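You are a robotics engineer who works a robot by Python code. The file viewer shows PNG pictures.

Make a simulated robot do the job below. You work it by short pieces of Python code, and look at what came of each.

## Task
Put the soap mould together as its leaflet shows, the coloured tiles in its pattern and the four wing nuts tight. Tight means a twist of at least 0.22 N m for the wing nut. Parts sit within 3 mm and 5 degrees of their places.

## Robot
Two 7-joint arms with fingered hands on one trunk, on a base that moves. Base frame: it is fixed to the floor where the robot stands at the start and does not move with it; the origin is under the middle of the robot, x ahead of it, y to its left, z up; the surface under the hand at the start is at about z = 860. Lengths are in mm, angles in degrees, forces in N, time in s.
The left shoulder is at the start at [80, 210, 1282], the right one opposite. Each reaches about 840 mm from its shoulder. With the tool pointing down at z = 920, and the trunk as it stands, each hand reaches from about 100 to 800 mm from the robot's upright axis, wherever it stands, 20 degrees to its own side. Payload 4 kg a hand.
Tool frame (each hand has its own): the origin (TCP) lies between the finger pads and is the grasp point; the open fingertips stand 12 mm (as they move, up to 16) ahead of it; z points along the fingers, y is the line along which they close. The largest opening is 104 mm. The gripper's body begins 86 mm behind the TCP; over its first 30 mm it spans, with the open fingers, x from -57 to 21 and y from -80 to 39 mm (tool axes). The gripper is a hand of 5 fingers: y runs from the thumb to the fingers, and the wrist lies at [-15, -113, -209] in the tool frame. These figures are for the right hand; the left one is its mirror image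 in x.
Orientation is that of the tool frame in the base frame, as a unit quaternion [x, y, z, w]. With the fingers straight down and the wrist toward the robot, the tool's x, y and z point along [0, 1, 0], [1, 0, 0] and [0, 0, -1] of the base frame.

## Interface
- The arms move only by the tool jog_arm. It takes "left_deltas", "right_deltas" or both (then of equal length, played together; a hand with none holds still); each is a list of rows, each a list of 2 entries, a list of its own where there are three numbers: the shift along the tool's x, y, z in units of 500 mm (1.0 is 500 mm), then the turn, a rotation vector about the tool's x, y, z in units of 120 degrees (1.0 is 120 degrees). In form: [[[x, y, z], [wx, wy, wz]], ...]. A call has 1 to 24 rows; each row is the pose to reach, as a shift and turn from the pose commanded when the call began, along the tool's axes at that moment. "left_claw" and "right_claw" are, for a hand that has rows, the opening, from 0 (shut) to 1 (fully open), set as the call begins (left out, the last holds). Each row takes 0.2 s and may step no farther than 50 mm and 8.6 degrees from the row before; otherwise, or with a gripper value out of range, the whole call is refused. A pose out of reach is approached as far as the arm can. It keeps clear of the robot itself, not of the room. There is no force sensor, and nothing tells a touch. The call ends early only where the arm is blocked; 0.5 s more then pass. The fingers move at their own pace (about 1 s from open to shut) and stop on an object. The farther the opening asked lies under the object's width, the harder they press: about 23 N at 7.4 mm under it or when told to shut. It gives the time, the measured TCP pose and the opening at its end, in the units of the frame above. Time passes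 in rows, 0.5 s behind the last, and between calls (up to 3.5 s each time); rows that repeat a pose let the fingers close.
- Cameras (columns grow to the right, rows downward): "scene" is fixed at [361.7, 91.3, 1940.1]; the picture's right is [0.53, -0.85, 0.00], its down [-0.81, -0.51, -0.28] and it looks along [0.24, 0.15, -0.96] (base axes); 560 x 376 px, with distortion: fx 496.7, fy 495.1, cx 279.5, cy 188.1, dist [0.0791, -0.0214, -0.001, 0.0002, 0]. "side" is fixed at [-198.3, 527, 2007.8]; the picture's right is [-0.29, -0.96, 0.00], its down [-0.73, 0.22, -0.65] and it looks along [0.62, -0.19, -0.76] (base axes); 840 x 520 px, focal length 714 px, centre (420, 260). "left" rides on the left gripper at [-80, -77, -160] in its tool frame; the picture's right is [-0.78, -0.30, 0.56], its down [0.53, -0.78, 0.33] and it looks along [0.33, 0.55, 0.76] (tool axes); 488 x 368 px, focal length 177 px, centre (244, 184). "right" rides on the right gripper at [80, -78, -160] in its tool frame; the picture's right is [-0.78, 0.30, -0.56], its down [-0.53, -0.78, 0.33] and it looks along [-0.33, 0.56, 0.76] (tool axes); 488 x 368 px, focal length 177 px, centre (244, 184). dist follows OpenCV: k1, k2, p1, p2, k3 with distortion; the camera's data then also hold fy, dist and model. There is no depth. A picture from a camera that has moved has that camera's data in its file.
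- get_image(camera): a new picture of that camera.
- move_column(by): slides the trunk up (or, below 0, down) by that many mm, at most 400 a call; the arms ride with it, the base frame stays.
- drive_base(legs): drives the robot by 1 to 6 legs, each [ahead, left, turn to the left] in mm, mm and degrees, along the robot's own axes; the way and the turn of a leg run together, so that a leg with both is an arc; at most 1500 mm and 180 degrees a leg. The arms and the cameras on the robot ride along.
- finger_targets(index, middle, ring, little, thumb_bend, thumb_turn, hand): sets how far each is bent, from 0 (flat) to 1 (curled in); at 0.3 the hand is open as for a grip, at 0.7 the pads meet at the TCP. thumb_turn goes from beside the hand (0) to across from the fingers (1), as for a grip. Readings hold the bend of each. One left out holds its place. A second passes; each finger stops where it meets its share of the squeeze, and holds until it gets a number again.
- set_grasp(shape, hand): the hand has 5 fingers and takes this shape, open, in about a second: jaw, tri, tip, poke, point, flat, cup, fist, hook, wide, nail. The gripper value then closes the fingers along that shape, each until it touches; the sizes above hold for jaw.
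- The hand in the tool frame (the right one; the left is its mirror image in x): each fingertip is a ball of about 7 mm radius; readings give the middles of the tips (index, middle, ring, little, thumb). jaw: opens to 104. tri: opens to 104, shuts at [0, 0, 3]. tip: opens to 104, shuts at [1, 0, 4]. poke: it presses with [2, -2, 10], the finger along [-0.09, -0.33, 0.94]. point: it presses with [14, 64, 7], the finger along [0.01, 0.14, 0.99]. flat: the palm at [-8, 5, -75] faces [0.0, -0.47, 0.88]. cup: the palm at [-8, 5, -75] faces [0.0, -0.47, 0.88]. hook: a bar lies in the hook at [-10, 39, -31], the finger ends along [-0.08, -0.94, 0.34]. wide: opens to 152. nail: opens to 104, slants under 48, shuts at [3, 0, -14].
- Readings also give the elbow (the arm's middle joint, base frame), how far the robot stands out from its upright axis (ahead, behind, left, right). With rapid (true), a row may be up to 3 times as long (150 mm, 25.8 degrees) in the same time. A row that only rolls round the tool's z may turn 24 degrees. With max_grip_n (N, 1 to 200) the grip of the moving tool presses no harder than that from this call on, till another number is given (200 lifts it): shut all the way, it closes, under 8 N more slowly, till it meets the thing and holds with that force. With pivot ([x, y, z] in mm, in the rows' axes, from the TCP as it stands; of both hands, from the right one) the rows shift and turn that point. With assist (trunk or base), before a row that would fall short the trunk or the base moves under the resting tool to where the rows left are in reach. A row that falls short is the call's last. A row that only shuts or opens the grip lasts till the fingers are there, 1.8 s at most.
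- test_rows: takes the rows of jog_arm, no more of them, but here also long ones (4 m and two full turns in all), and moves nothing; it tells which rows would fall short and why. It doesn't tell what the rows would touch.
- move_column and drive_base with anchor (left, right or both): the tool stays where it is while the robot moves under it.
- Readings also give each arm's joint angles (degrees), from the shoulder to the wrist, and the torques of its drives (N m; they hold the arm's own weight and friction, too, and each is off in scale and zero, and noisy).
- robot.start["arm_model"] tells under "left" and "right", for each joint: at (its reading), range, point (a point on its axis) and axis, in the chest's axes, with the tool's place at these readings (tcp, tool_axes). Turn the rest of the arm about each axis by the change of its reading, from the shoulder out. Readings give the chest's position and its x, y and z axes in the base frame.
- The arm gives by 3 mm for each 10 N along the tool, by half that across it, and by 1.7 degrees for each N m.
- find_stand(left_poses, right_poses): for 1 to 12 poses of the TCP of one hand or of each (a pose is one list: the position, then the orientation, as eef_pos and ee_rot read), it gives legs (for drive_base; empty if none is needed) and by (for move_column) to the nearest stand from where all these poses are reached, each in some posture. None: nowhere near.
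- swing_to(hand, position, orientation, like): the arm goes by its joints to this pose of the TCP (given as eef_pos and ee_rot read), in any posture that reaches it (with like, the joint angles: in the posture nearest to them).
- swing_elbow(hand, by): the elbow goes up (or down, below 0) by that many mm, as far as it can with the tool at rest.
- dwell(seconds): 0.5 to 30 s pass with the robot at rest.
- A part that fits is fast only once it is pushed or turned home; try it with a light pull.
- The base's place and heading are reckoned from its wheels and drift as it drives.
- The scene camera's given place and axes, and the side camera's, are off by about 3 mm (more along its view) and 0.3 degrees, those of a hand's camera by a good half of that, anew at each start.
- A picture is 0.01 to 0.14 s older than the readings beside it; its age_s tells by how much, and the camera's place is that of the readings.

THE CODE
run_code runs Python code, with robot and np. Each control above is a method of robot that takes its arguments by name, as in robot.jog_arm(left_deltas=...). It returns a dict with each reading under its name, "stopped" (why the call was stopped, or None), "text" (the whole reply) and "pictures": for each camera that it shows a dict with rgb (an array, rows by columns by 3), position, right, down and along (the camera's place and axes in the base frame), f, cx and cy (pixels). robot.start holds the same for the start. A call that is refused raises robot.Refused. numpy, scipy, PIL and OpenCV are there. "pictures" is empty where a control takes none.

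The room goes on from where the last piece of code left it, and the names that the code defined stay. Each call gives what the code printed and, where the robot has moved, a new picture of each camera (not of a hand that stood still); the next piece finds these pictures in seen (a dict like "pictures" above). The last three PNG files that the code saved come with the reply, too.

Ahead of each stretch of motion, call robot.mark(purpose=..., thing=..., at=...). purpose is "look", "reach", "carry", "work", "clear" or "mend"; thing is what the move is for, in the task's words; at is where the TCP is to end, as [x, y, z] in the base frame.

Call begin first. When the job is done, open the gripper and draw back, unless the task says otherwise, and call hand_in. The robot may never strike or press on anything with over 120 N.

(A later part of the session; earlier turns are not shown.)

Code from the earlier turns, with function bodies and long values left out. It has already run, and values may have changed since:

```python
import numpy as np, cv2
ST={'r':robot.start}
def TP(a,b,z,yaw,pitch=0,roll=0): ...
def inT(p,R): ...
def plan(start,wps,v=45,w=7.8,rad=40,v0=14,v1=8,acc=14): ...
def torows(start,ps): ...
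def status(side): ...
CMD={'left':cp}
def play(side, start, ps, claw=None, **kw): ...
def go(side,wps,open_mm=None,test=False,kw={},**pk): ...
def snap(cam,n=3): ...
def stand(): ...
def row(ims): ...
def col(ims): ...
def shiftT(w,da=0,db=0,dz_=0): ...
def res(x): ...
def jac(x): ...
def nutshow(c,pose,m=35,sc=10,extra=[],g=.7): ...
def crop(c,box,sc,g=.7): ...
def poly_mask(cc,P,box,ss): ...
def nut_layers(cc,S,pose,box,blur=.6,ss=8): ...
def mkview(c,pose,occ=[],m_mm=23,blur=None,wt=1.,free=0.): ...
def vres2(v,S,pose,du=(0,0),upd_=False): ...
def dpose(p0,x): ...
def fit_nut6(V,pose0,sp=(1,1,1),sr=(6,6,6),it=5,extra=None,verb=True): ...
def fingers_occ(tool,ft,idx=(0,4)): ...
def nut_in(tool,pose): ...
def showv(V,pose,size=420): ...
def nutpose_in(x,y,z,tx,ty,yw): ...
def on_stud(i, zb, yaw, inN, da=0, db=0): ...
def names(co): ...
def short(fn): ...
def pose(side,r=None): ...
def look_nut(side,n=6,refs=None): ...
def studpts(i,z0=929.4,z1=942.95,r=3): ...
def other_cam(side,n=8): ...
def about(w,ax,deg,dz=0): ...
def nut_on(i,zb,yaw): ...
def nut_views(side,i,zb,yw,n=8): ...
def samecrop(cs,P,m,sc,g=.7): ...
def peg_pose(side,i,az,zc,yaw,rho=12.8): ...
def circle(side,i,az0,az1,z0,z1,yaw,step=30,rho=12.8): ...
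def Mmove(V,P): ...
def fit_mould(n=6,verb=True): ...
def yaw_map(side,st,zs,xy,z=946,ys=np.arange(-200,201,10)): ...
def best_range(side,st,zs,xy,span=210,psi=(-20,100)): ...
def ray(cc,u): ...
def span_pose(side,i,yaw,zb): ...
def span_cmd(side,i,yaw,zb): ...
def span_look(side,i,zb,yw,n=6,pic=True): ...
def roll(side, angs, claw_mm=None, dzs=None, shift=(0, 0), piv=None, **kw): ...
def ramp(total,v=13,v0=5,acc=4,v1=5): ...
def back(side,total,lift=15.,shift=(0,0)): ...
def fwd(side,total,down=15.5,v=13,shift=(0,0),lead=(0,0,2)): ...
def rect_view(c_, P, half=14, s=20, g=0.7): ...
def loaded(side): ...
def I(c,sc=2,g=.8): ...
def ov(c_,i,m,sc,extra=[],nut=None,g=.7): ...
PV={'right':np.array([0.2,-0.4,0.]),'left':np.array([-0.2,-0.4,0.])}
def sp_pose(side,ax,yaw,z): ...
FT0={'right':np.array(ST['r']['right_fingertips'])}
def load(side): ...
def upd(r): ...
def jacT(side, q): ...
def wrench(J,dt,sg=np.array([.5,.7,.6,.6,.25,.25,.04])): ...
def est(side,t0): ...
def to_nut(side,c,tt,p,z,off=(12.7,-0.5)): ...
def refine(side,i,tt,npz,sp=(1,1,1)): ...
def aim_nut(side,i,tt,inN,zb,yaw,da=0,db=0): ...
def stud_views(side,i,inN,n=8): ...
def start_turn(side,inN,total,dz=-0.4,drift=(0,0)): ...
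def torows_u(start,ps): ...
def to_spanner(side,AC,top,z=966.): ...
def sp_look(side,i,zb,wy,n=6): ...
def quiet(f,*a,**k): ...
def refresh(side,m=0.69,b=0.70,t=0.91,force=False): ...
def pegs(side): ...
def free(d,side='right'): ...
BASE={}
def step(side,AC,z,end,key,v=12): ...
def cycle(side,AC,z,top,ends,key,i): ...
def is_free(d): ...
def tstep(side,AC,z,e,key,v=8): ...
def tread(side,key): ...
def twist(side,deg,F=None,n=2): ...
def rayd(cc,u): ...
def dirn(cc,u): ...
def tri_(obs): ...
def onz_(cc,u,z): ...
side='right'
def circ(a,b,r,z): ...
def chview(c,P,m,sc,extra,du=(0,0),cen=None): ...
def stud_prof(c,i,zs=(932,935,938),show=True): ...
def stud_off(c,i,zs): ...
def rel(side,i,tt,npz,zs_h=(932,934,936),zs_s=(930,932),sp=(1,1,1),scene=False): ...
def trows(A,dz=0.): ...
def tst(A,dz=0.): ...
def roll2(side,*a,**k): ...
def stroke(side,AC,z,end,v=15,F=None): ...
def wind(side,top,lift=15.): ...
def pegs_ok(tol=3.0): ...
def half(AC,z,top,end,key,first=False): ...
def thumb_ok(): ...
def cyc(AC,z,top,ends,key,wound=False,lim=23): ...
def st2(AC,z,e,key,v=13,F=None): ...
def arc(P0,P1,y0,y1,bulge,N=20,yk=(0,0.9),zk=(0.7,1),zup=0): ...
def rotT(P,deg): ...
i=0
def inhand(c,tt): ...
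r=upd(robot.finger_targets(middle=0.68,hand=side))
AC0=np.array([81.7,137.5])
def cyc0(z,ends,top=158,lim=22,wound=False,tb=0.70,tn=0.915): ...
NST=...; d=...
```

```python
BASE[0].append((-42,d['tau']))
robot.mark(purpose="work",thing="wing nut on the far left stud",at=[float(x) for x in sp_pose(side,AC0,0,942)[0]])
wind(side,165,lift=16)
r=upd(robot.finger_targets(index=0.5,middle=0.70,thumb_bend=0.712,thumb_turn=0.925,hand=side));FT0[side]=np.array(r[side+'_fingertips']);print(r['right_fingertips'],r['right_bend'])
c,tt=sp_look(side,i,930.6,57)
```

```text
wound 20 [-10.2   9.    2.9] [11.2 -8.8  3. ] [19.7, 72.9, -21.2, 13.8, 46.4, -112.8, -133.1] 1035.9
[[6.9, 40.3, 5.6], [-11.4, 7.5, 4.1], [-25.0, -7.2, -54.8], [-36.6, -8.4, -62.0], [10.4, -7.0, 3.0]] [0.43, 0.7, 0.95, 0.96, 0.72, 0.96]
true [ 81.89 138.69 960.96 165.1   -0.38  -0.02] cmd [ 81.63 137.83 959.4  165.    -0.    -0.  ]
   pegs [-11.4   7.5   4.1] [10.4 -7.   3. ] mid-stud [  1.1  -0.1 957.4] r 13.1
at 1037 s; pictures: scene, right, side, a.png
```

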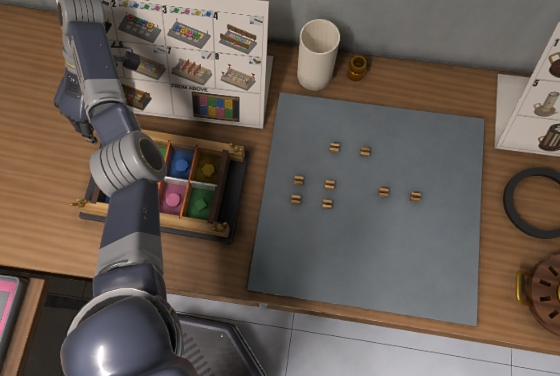

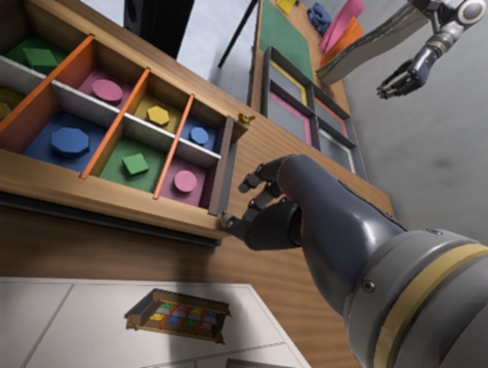

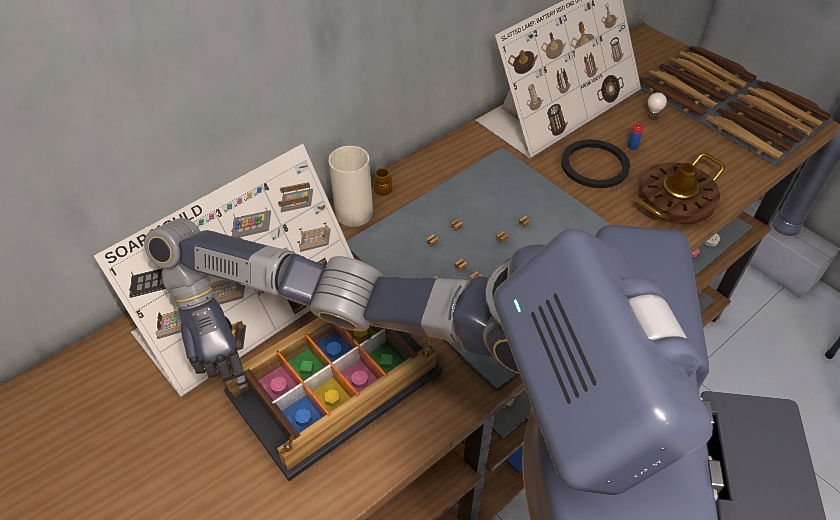

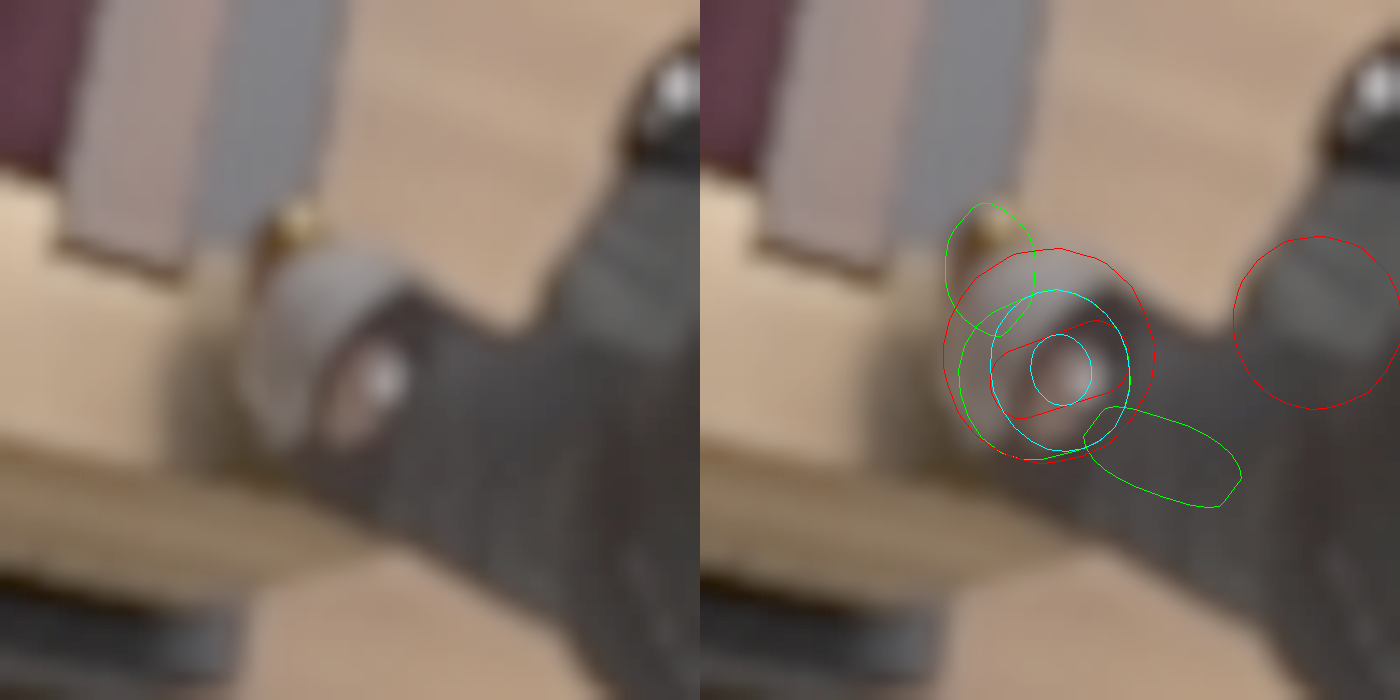

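```python
m,t=pegs(side);PV[side]=np.array([(m[0]+t[0])/2+0.3,(m[1]+t[1])/2-1.1,0.]);CC=[]
def feel(ends,z,F=8,lim=19.5):
    for e in ends:
        d=st2(AC0,z,e,0,v=10,F=F);d['free']=not(d['ysep']>lim or d['tau'][6]>0.08 or max(map(abs,d['off']))>3 or pegs(side)[1][0]>14)
        CC.append((look_nut(side)[0],e,snap('side',8)))
        if not d['free']: break
        BASE[0].append((e,d['tau']))
    col([nutshow(k,nut_on(i,930,e_+92),m=16,sc=9,extra=[studpts(i)],g=.6) for k,e_,s_ in CC[-3:]]).save('a.png')
    row([ov(s_,i,14,14,nut=nut_on(i,930.5,e_+92)) for k,e_,s_ in CC[-3:]]).save('b.png');return tread(side,0)
d=feel((110,82,62,46,32,18,4,-10),942.8)
```

```text
yaw 110.0 {'give': 2.5, 'lag': -0.07, 'off': [-1.4, 1.7, -0.2], 'tilt': [-0.01, -0.23]} d finger [ 0.2 -1.1 -1.1] d thumb [ 1.1 -3.6  1.2] tau [-0.51, 10.85, -0.66, 4.45, 0.68, -0.2, -0.1]
      pegs [-11.2   6.4   3. ] [ 11.5 -10.6   4.2] ysep 17.0 [0.44, 0.7, 0.95, 0.96, 0.7, 0.95] [28.7, 47.0, -11.0, 57.8, 45.8, -99.1, -78.7]
true [ 79.08 139.53 944.11 109.87  -0.33  -0.1 ] cmd [ 81.22 138.23 942.8  110.    -0.    -0.  ]
   yaw 82.0 {'give': -0.3, 'lag': 0.13, 'off': [-0.9, 0.4, -0.6], 'tilt': [-0.36, -0.02]} d finger [-0.1 -1.5 -0.4] d thumb [ 0.3 -1.2  0.2] tau [-0.62, 10.55, -0.65, 5.37, 1.09, 0.52, -0.05]
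      pegs [-11.5   6.    3.7] [10.7 -8.2  3.2] ysep 14.2 [0.44, 0.7, 0.95, 0.96, 0.71, 0.96] [27.6, 37.0, -8.0, 74.1, 36.4, -89.7, -53.2]
true [ 80.37 139.53 943.37  82.23  -0.6    0.16] cmd [ 81.62 138.37 942.8   82.    -0.    -0.  ]
   yaw 62.0 {'give': 2.3, 'lag': 0.03, 'off': [-1.0, 0.6, 0.1], 'tilt': [-0.15, -0.05]} d finger [ 0.   1.1 -0.3] d thumb [ 0.3 -1.2  0.2] tau [-0.67, 9.13, -1.16, 5.73, 0.82, 0.86, -0.04]
      pegs [-11.4   8.6   3.8] [10.7 -8.2  3.2] ysep 16.8 [0.44, 0.69, 0.95, 0.96, 0.71, 0.96] [24.7, 31.2, -7.1, 83.3, 25.3, -83.6, -33.1]
true [ 79.98 138.87 944.66  61.94  -0.49  -0.05] cmd [ 81.92 138.34 942.8   62.    -0.    -0.  ]
   yaw 46.0 {'give': 2.0, 'lag': 0.22, 'off': [0.7, -0.4, 0.0], 'tilt': [0.0, 0.0]} d finger [ 0.   1.1 -0.3] d thumb [ 2.4 -0.9 -0.2] tau [0.18, 9.38, -0.62, 4.92, 0.15, 1.4, -0.09]
      pegs [-11.4   8.6   3.8] [12.8 -7.9  2.8] ysep 16.5 [0.44, 0.69, 0.95, 0.96, 0.71, 0.96] [21.3, 27.9, -7.1, 87.9, 14.2, -79.9, -15.8]
true [ 79.9  139.23 943.9   46.3   -0.22  -0.3 ] cmd [ 82.15 138.25 942.8   46.    -0.    -0.  ]
   yaw 32.0 {'give': 2.6, 'lag': 0.17, 'off': [-0.2, 0.8, -0.7], 'tilt': [-0.09, 0.07]} d finger [ 0.   1.1 -0.3] d thumb [ 1.5 -1.5  0.3] tau [-0.46, 9.4, -1.11, 5.12, -0.24, 1.52, 0.06]
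      pegs [-11.4   8.6   3.8] [11.9 -8.5  3.3] ysep 17.1 [0.44, 0.69, 0.95, 0.96, 0.69, 0.95] [17.5, 26.7, -7.2, 89.7, 3.2, -79.3, 0.7]
true [ 81.43 139.1  942.62  32.13  -0.1   -0.56] cmd [ 82.31 138.12 942.8   32.    -0.    -0.  ]
   yaw 18.0 {'give': 5.3, 'lag': 0.24, 'off': [-0.6, 1.4, -0.3], 'tilt': [0.0, 0.0]} d finger [0.1 1.2 1.6] d thumb [-0.6 -4.1 -0.2] tau [-0.03, 8.79, -1.16, 4.63, -0.43, 0.98, -0.03]
      pegs [-11.3   8.7   5.7] [  9.8 -11.1   2.8] ysep 19.8 [0.44, 0.68, 0.95, 0.96, 0.69, 0.96] [13.4, 26.7, -7.3, 89.9, -7.7, -81.0, 17.3]
true [ 81.05 139.68 943.16  18.11  -0.12  -0.56] cmd [ 82.45 137.95 942.8   18.    -0.    -0.  ]
   yaw 18.0 {'give': 5.3, 'lag': 0.24, 'off': [-0.6, 1.4, -0.3], 'tilt': [0.0, 0.0]} d finger [0.1 1.2 1.6] d thumb [-0.6 -4.1 -0.2] tau [-0.03, 8.79, -1.16, 4.63, -0.43, 0.98, -0.03]
      pegs [-11.3   8.7   5.7] [  9.8 -11.1   2.8] ysep 19.8 r 14.5 wrench [-0.61  2.11  1.72  0.03] bend [0.44, 0.68, 0.95, 0.96, 0.69, 0.96]
at 1049 s; pictures: scene, right, side, a.png, b.png
```

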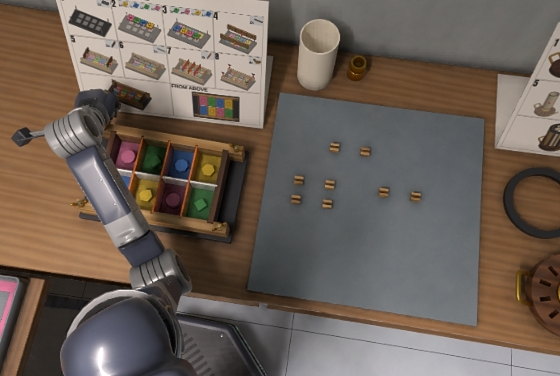

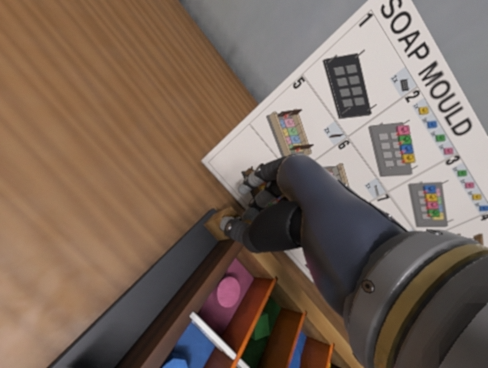

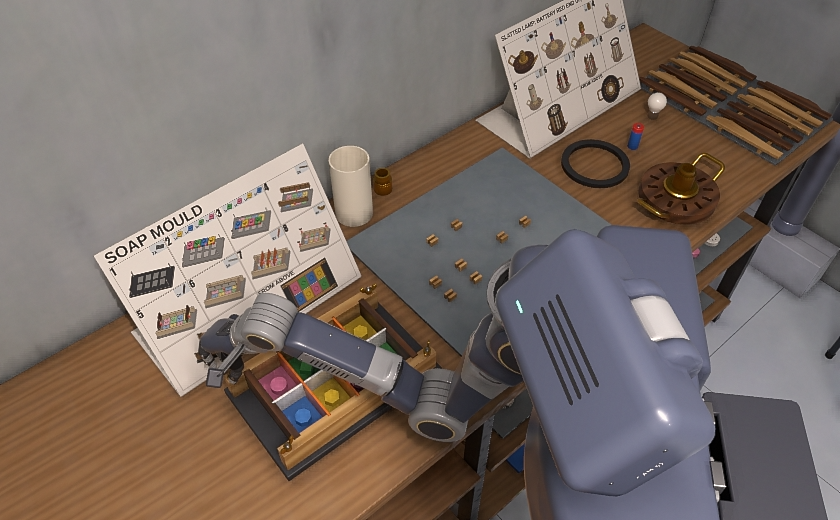

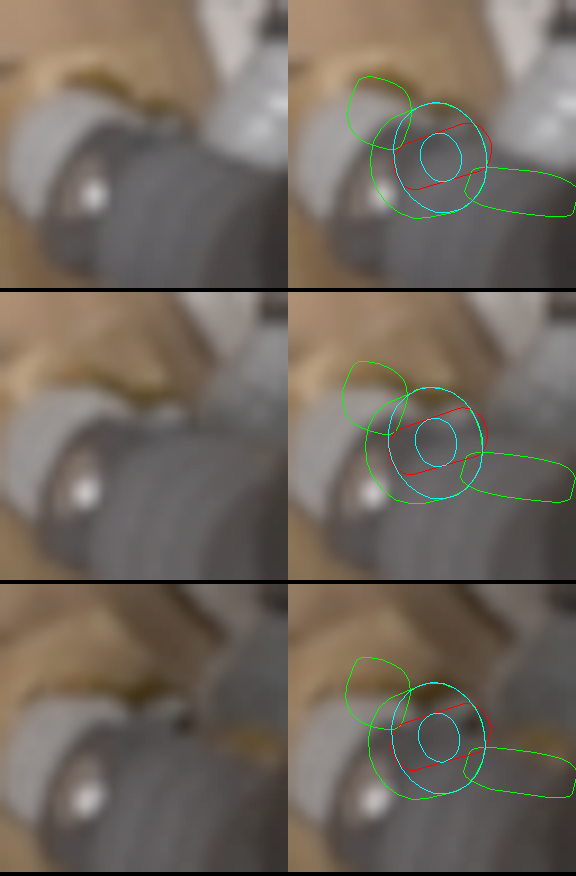

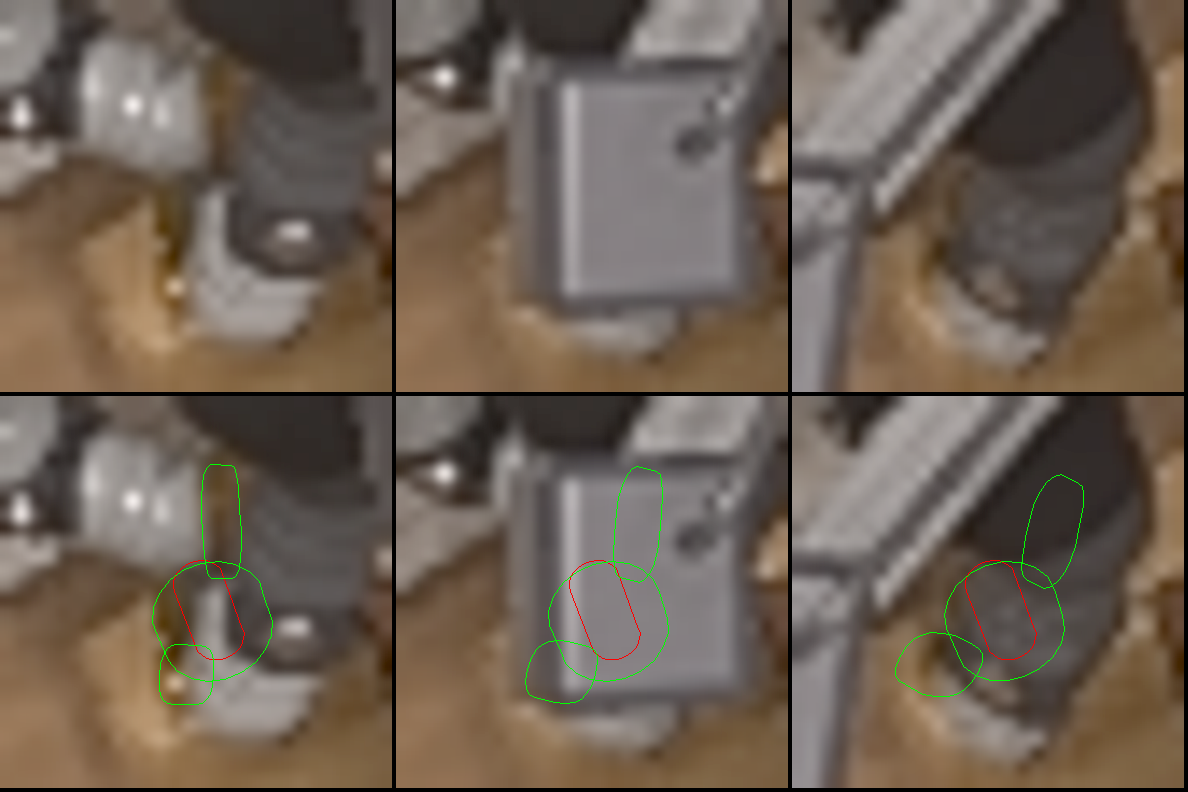

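```python
BASE[0]=[b for b in BASE[0] if b[0]!=32]
quiet(roll2,side,np.array([2.]),np.array([0.5]),np.array([[0,-0.4]]),PV[side],max_grip_n=15)
r=upd(robot.finger_targets(middle=0.73,thumb_bend=0.74,hand=side));d=tread(side,0);CC=[(look_nut(side)[0],16)]
for k in range(4):
    if d['w'][3]>0.36 or d['r']>16 or d['t'][0]>13 or np.hypot(*d['w'][:2])>5: break
    twist(side,8,F=200);d=tread(side,0);CC.append((look_nut(side)[0],0))
col([nutshow(k,nut_on(i,930,115),m=16,sc=9,extra=[studpts(i)],g=.55) for k,e_ in CC]).save('a.png')
```

```text
yaw 16.0 {'give': -1.9, 'lag': 0.45, 'off': [-1.5, -0.5, 0.0], 'tilt': [-0.25, -0.07]} d finger [ 0.  -0.9 -0.4] d thumb [ 1.9  1.  -0.3] tau [0.69, 9.14, -0.6, 5.18, -0.78, 1.61, 0.08]
      pegs [-11.4   6.6   3.7] [12.3 -6.   2.7] ysep 12.6 r 13.4 wrench [-0.8   5.88  1.91  0.14] bend [0.5, 0.7, 0.95, 0.96, 0.73, 0.96]
true [ 80.22 138.23 941.95  16.27  -0.14  -0.69] cmd [ 82.46 137.53 942.3   16.    -0.    -0.  ]
at 1051 s; pictures: scene, right, side, a.png
```

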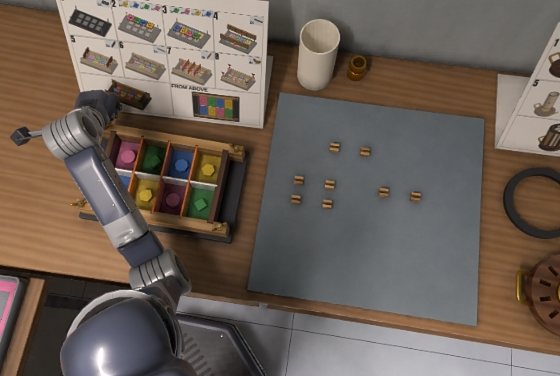

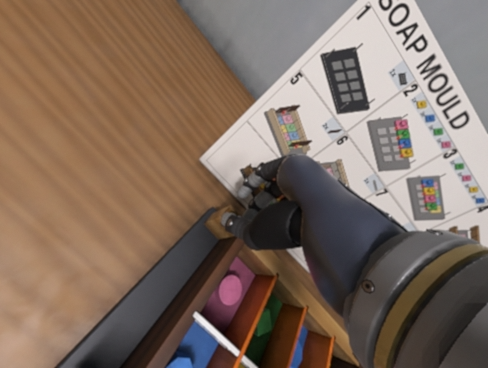

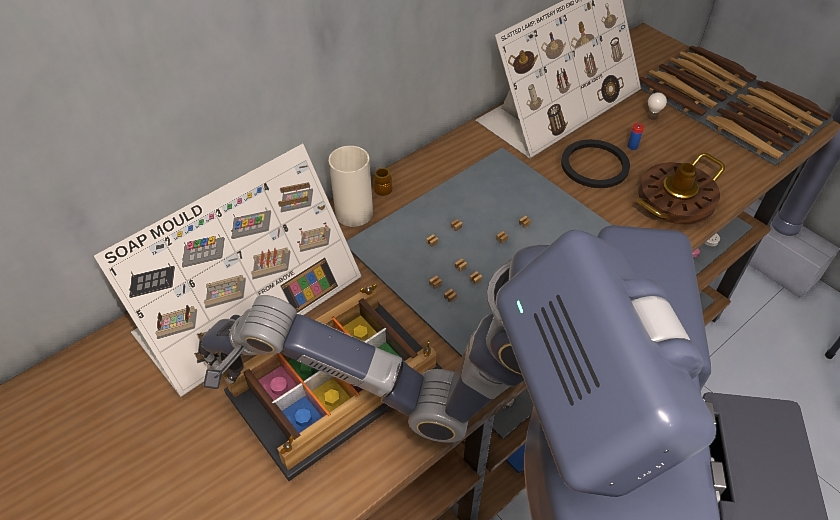

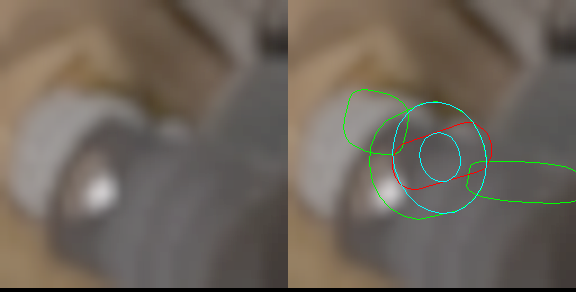

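```python
quiet(roll2,side,np.array([3.,6.]),np.zeros(2),np.array([[-0.1,0.9],[-0.1,0.9]]),PV[side],max_grip_n=200);d=tread(side,0);CC=[(look_nut(side)[0],0)]
for k in range(3):
    if d['w'][3]>0.36 or d['r']>16 or d['t'][0]>14.5 or np.hypot(*d['w'][:2])>5.5: break
    twist(side,8,F=200);d=tread(side,0);CC.append((look_nut(side)[0],0))
col([nutshow(k,nut_on(i,930,100),m=16,sc=9,extra=[studpts(i)],g=.55) for k,e_ in CC]).save('a.png')
```

```text
yaw 10.0 {'give': -4.1, 'lag': 0.45, 'off': [-0.4, 0.1, -0.1], 'tilt': [-0.16, 0.02]} d finger [-0.5 -2.1 -2.1] d thumb [ 1.1  2.  -1.6] tau [1.08, 10.22, -0.42, 6.43, -1.2, 1.82, 0.12]
      pegs [-11.9   5.4   2. ] [11.5 -5.   1.4] ysep 10.4 r 12.8 wrench [-1.11  5.84 -1.11  0.17] bend [0.5, 0.71, 0.95, 0.96, 0.75, 0.97]
true [ 79.97 139.16 940.58  10.29  -0.15  -0.23] cmd [ 82.4  138.34 942.3   10.    -0.    -0.  ]
at 1052 s; pictures: scene, right, side, a.png
```

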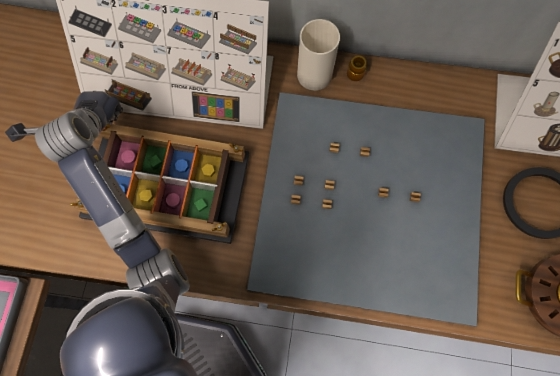

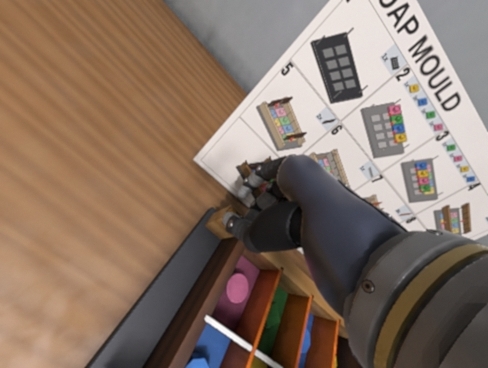

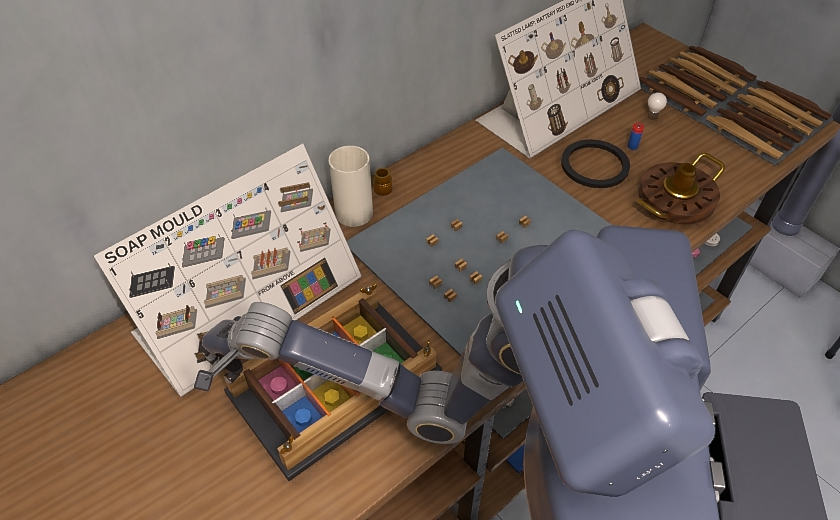

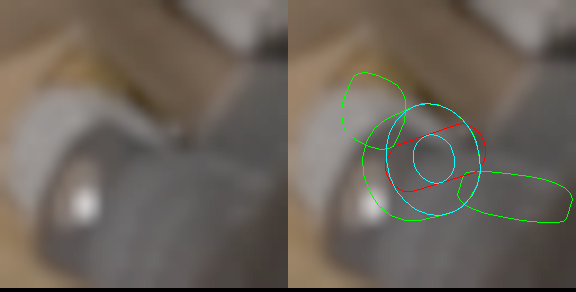

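```python
s,d_=fit_mould()
quiet(roll2,side,np.array([3.,7.]),np.zeros(2),np.array([[-0.25,1.3],[-0.25,1.3]]),PV[side],max_grip_n=200);d=tread(side,0);CC=[(look_nut(side)[0],0)]
for k in range(3):
    if d['w'][3]>0.36 or d['r']>16 or d['t'][0]>14.5 or np.hypot(*d['w'][:2])>5.5: break
    twist(side,8,F=200);d=tread(side,0);CC.append((look_nut(side)[0],0))
col([nutshow(k,nut_on(i,930,85),m=16,sc=9,extra=[studpts(i)],g=.55) for k,e_ in CC]).save('a.png')
```

```text
mould [-3.32 -2.27 -1.43] change [ 0.03 -0.04 -0.06]
   yaw 3.0 {'give': -3.4, 'lag': 0.83, 'off': [-0.3, -0.7, -0.2], 'tilt': [0.04, -0.25]} d finger [-1.5 -1.4 -1.9] d thumb [ 1.1  2.  -1.6] tau [0.71, 10.97, -0.73, 5.73, -1.26, 1.79, 0.3]
      pegs [-12.9   6.1   2.2] [11.5 -5.   1.4] ysep 11.1 r 13.4 wrench [ 0.76  6.56 -0.46  0.31] bend [0.5, 0.71, 0.95, 0.96, 0.75, 0.97]
true [ 79.99 139.86 941.59   3.52  -0.11  -0.42] cmd [ 82.19 139.54 942.3    3.    -0.    -0.  ]
at 1052 s; pictures: scene, right, side, a.png
```

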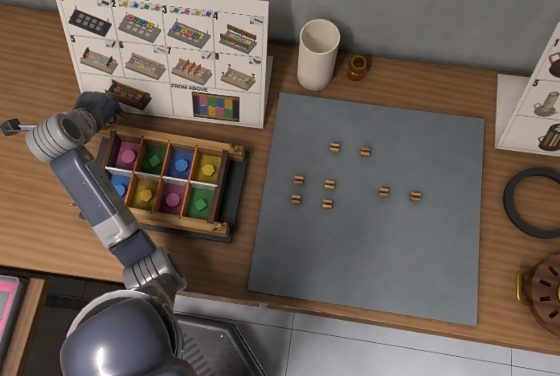

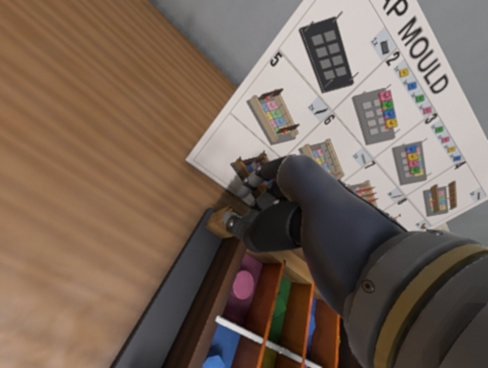

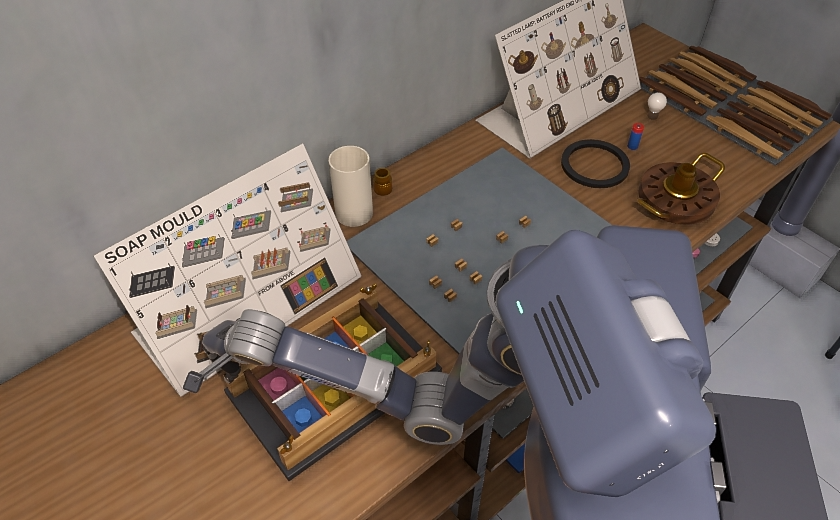

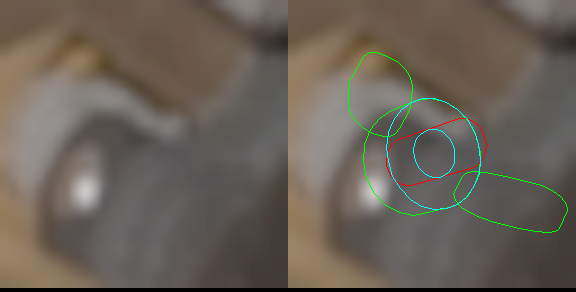

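```python
quiet(roll2,side,np.array([2.,5.]),np.zeros(2),np.array([[0.0,-1.6],[0.0,-2.4]]),PV[side],max_grip_n=200);d=tread(side,0);CC=[(look_nut(side)[0],0)]
for k in range(2):
    if d['w'][3]>0.37 or d['r']>16 or d['t'][0]>14.5 or np.hypot(*d['w'][:2])>5.5: break
    twist(side,6,F=200);d=tread(side,0);CC.append((look_nut(side)[0],0))
col([nutshow(k,nut_on(i,930,85),m=16,sc=9,extra=[studpts(i)],g=.55) for k,e_ in CC]).save('a.png');s,d_=fit_mould()
```

```text
yaw -2.0 {'give': -2.8, 'lag': 1.09, 'off': [-1.2, 1.6, -1.3], 'tilt': [0.1, 0.06]} d finger [-1.2 -0.8 -1.8] d thumb [ 1.1  2.  -1.6] tau [1.11, 10.19, -0.09, 5.64, -1.63, 1.08, 0.2]
      pegs [-12.6   6.7   2.3] [11.5 -5.   1.4] ysep 11.7 r 13.4 wrench [-1.49  4.47 -1.02  0.31] bend [0.5, 0.7, 0.95, 0.96, 0.75, 0.97]
true [ 79.39 139.55 941.08  -1.16  -0.    -0.04] cmd [ 82.21 137.07 942.3   -2.    -0.    -0.  ]
   yaw -8.0 {'give': -1.9, 'lag': 0.85, 'off': [-2.0, -0.2, -1.5], 'tilt': [-0.14, -0.21]} d finger [ 2.2  0.5 -1.6] d thumb [ 3.6  2.4 -2.3] tau [1.0, 9.85, -0.81, 5.59, -1.17, 1.46, 0.27]
      pegs [-9.2  8.   2.5] [14.  -4.6  0.7] ysep 12.6 r 13.2 wrench [1.31 5.67 0.79 0.28] bend [0.5, 0.7, 0.95, 0.96, 0.75, 0.95]
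true [ 78.93 137.06 940.54  -7.34  -0.21  -0.33] cmd [ 82.22 136.98 942.3   -8.    -0.    -0.  ]
mould [-3.27 -2.32 -1.49] change [ 0.05 -0.04 -0.06]
at 1054 s; pictures: scene, right, side, a.png
```

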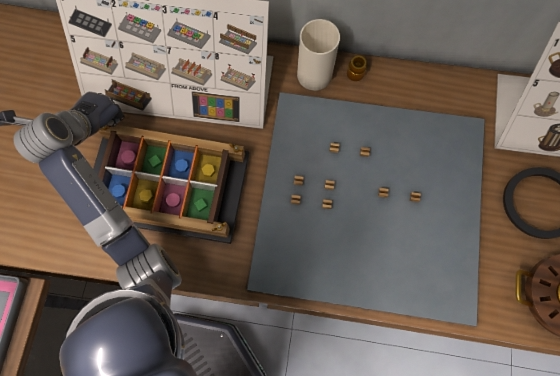

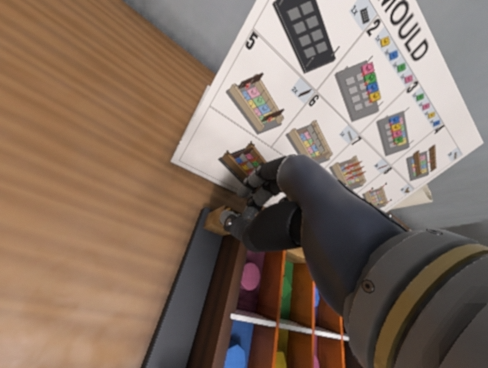

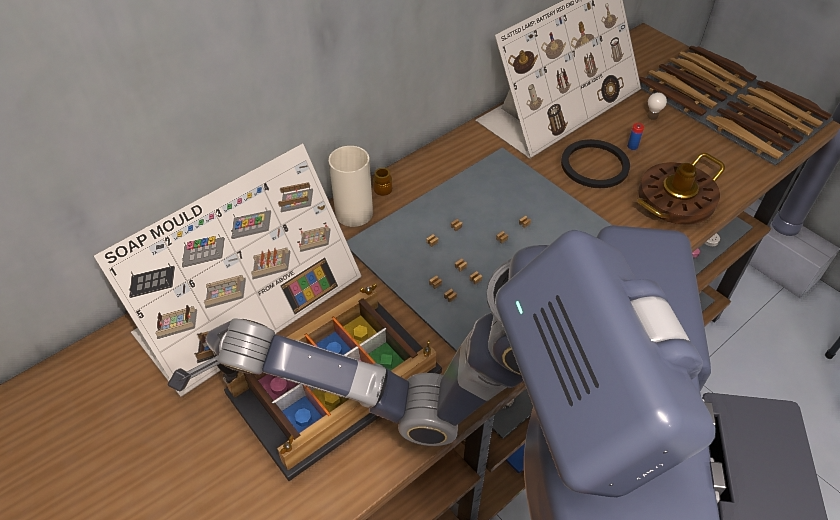

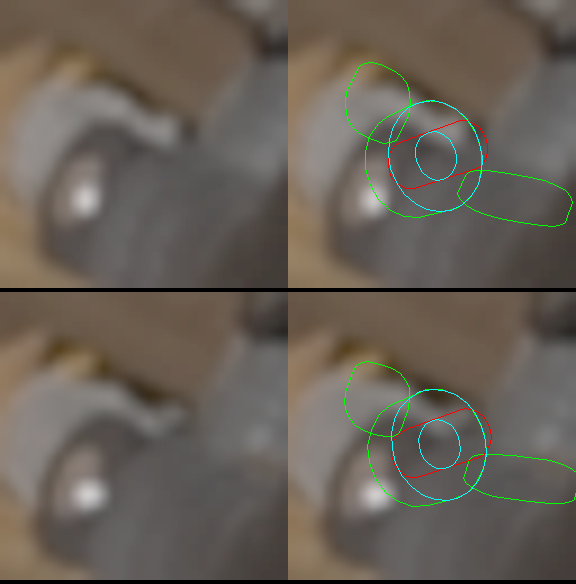

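```python
CC=[]
for k in range(2):
    twist(side,7,F=200);d=tread(side,0);CC.append((look_nut(side)[0],0))
    if d['w'][3]>0.37 or d['r']>15.5 or d['t'][0]>16 or np.hypot(*d['w'][:2])>7.5: break
col([nutshow(k,nut_on(i,930,85),m=16,sc=12,extra=[studpts(i)],g=.55) for k,e_ in CC]).save('a.png');s,d_=fit_mould()
```

```text
yaw -15.0 {'give': -0.3, 'lag': 0.58, 'off': [-2.3, -0.4, -1.2], 'tilt': [-0.16, -0.2]} d finger [ 2.2  0.5 -1.6] d thumb [ 5.5  0.8 -1.9] tau [0.02, 11.04, -0.95, 6.03, -1.31, 1.94, 0.44]
      pegs [-9.2  8.   2.5] [15.9 -6.2  1.1] ysep 14.2 r 14.4 wrench [ 4.16  5.78 -0.41  0.35] bend [0.5, 0.7, 0.95, 0.96, 0.74, 0.94]
true [ 78.97 137.11 942.4  -14.5   -0.24  -0.29] cmd [ 82.22 136.87 942.3  -15.    -0.    -0.  ]
   yaw -22.0 {'give': 1.4, 'lag': 1.09, 'off': [-2.4, 0.2, -1.1], 'tilt': [-0.17, -0.19]} d finger [ 2.3  1.7 -1.3] d thumb [ 5.2  0.3 -1.7] tau [0.75, 11.83, -0.68, 5.46, -1.62, 1.95, 0.52]
      pegs [-9.1  9.2  2.8] [15.6 -6.7  1.3] ysep 15.9 r 14.7 wrench [4.9  6.93 0.06 0.41] bend [0.5, 0.7, 0.95, 0.96, 0.73, 0.94]
true [ 79.19 137.63 942.51 -20.93  -0.26  -0.19] cmd [ 82.21 136.77 942.3  -22.    -0.    -0.  ]
mould [-3.23 -2.29 -1.5 ] change [ 0.04  0.02 -0.01]
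at 1055 s; pictures: scene, right, side, a.png
```

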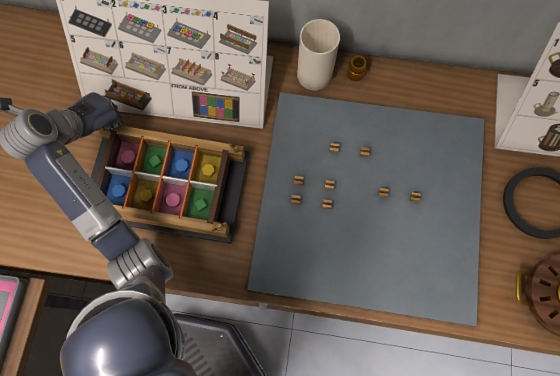

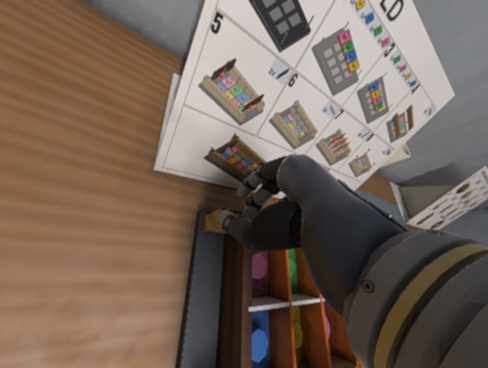

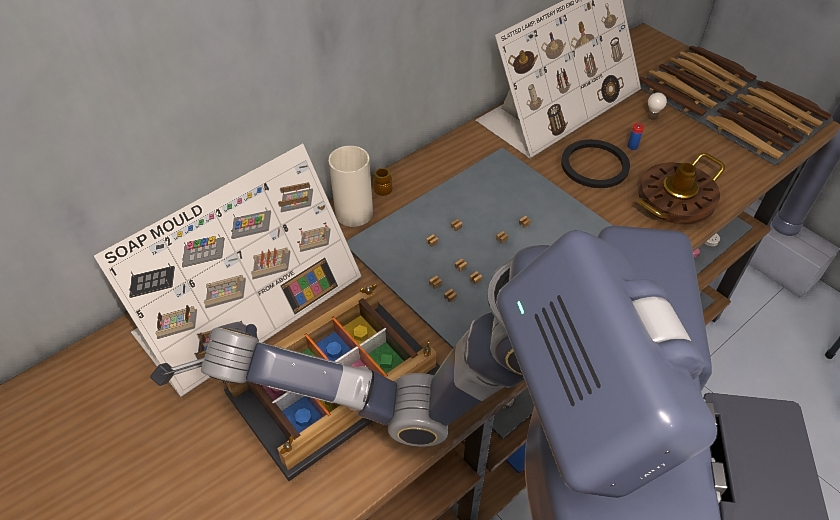

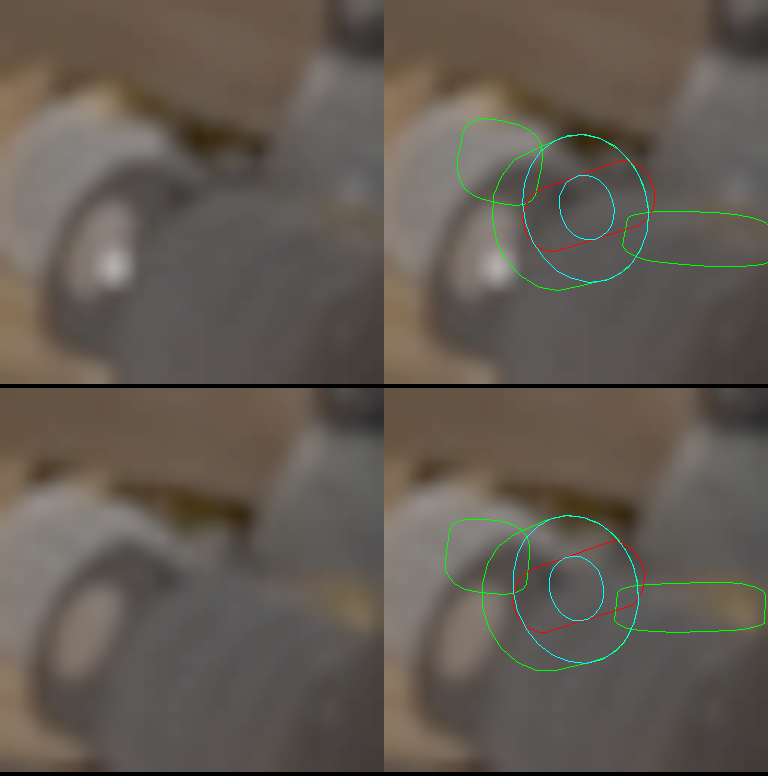

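```python
t_before=np.array(ST['r']['right_joint torques']);C=CMD[side];up=shiftT(C,-15,0,75)
robot.mark(purpose="clear",thing="wing nut on the far left stud",at=[float(x) for x in up[0]])
r=upd(robot.finger_targets(middle=0.6,thumb_bend=0.6,hand=side));d=tread(side,0)
print('released',wrench(jacT(side,r['right_joint angles']),t_before-np.array(r['right_joint torques']))[0])
c,tt=sp_look(side,i,930,78)
# way back: up, then to the right front of the mould, clear of both fixed cameras' view of it
q=inT(*C);s=stand();h=np.radians(s[2]);SH=np.array([s[0]+80*np.cos(h)+210*np.sin(h),s[1]+80*np.sin(h)-210*np.cos(h)])
for end in (TP(-60,330,1080,10),TP(-120,330,1080,20),TP(-20,-260,1080,-10),TP(-30,-300,1060,-40)):
    print(inT(*end)[:4]);go(side,[shiftT(C,0,0,40),shiftT(C,-20,0,110),end],test=True,rad=30)
```

```text
yaw -22.0 {'give': 28.3, 'lag': 0.12, 'off': [0.7, -0.1, 0.0], 'tilt': [0.04, -0.11]} d finger [ 0.3 12.6 -0.1] d thumb [  0.7 -15.7  -0.4] tau [-0.31, 9.54, -1.68, 4.86, -0.67, 0.44, -0.1]
      pegs [-11.1  20.1   4. ] [ 11.1 -22.7   2.6] ysep 42.8 r 24.1 wrench [-0.18  0.5   0.25 -0.05] bend [0.5, 0.6, 0.95, 0.96, 0.59, 0.95]
released [ 5.18  6.35 -0.17  0.45]
true [ 81.65 137.76 943.16 -22.15   0.05  -0.19] cmd [ 82.21 136.77 942.3  -22.    -0.    -0.  ]
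   pegs [-11.1  20.1   4. ] [ 11.1 -22.7   2.6] mid-stud [ -0.7  -0.8 939.9] r 24.1
[ -60.  330. 1080.   10.]
11 rows: every row is in reach
[-120.  330. 1080.   20.]
11 rows: every row is in reach
[ -20. -260. 1080.  -10.]
14 rows: every row is in reach
[ -30. -300. 1060.  -40.]
15 rows: every row is in reach
at 1056 s; pictures: scene, right, side, a.png
```

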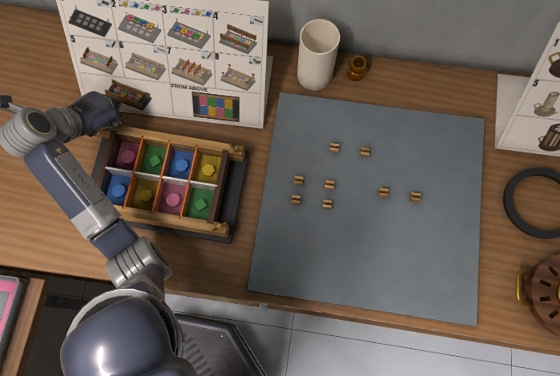

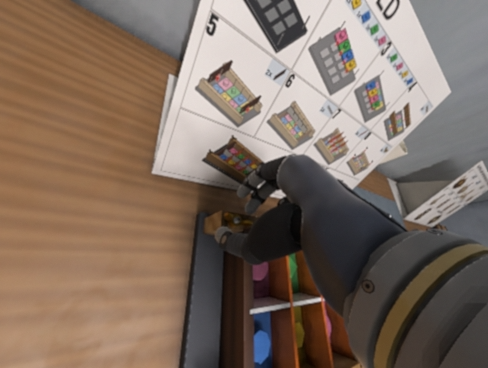

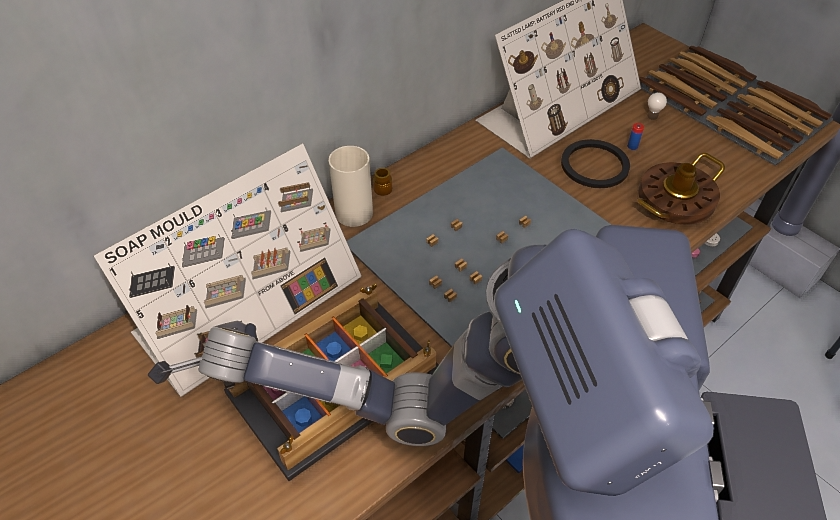

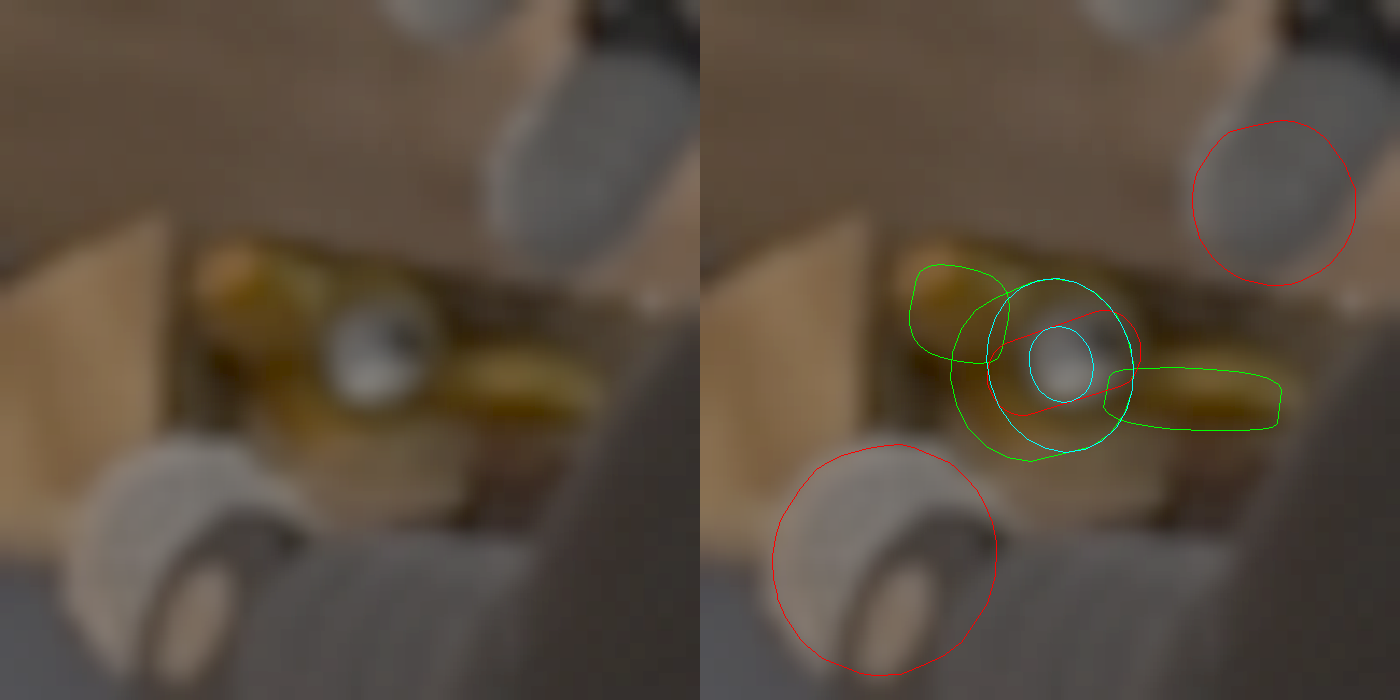

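```python
end=TP(-30,-300,1060,-40);C=CMD[side]
robot.mark(purpose="clear",thing="soap mould",at=[float(x) for x in end[0]])
ps=plan(C,[shiftT(C,0,0,40),shiftT(C,-20,0,110),end],rad=30,v0=8,acc=10)
k=next(j for j,p_ in enumerate(ps) if p_[0][2]-C[0][2]>30)+1;print(len(ps),k)
r=play(side,C,ps[:k]);rest=ps[k:]
rows_=torows(CMD[side],rest);t=robot.test_rows(right_deltas=rows_)['text'];print(t[:60])
if t.startswith('every'):
    r=upd(robot.jog_arm(right_deltas=rows_,right_claw=1.0,left_deltas=[[[0,0,0],[0,0,0]]]*len(rows_),left_claw=1.0));CMD[side]=rest[-1];status('right');status('left')
S1,D1=fit_mould(n=16)
W={0:78,1:-113,2:113,3:-55}
row([ov(D1,j,14,12,nut=nut_on(j,930,W[j])) for j in range(4)]).save('a.png')
crop(S1,(60,10,290,255),5,.85).save('b.png');crop(D1,(205,250,460,490),5,.85).save('c.png')
```

```text
17 3
every row is in reach
right fingertips at the last pose, as 
t=1060.7 right T [ -27.89 -301.59 1059.3   -39.76   -0.11   -0.03] w 96.5 q [41.7, 28.6, 34.2, 126.3, -19.5, -110.9, -9.2] elbowT [-197. -116. 1006.] stopped None
t=1060.7 left T [-456.96  605.54 1028.3   -12.3    -0.1    -0.05] w 101.8 q [75.2, 70.8, -70.8, 71.8, 98.2, -83.8, -62.5] elbowT [-754.  417. 1171.] stopped None
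mould [-3.43 -2.38 -1.45] change [-0.21 -0.09  0.05]
at 1065 s; pictures: scene, right, left, side, a.png, b.png, c.png
```

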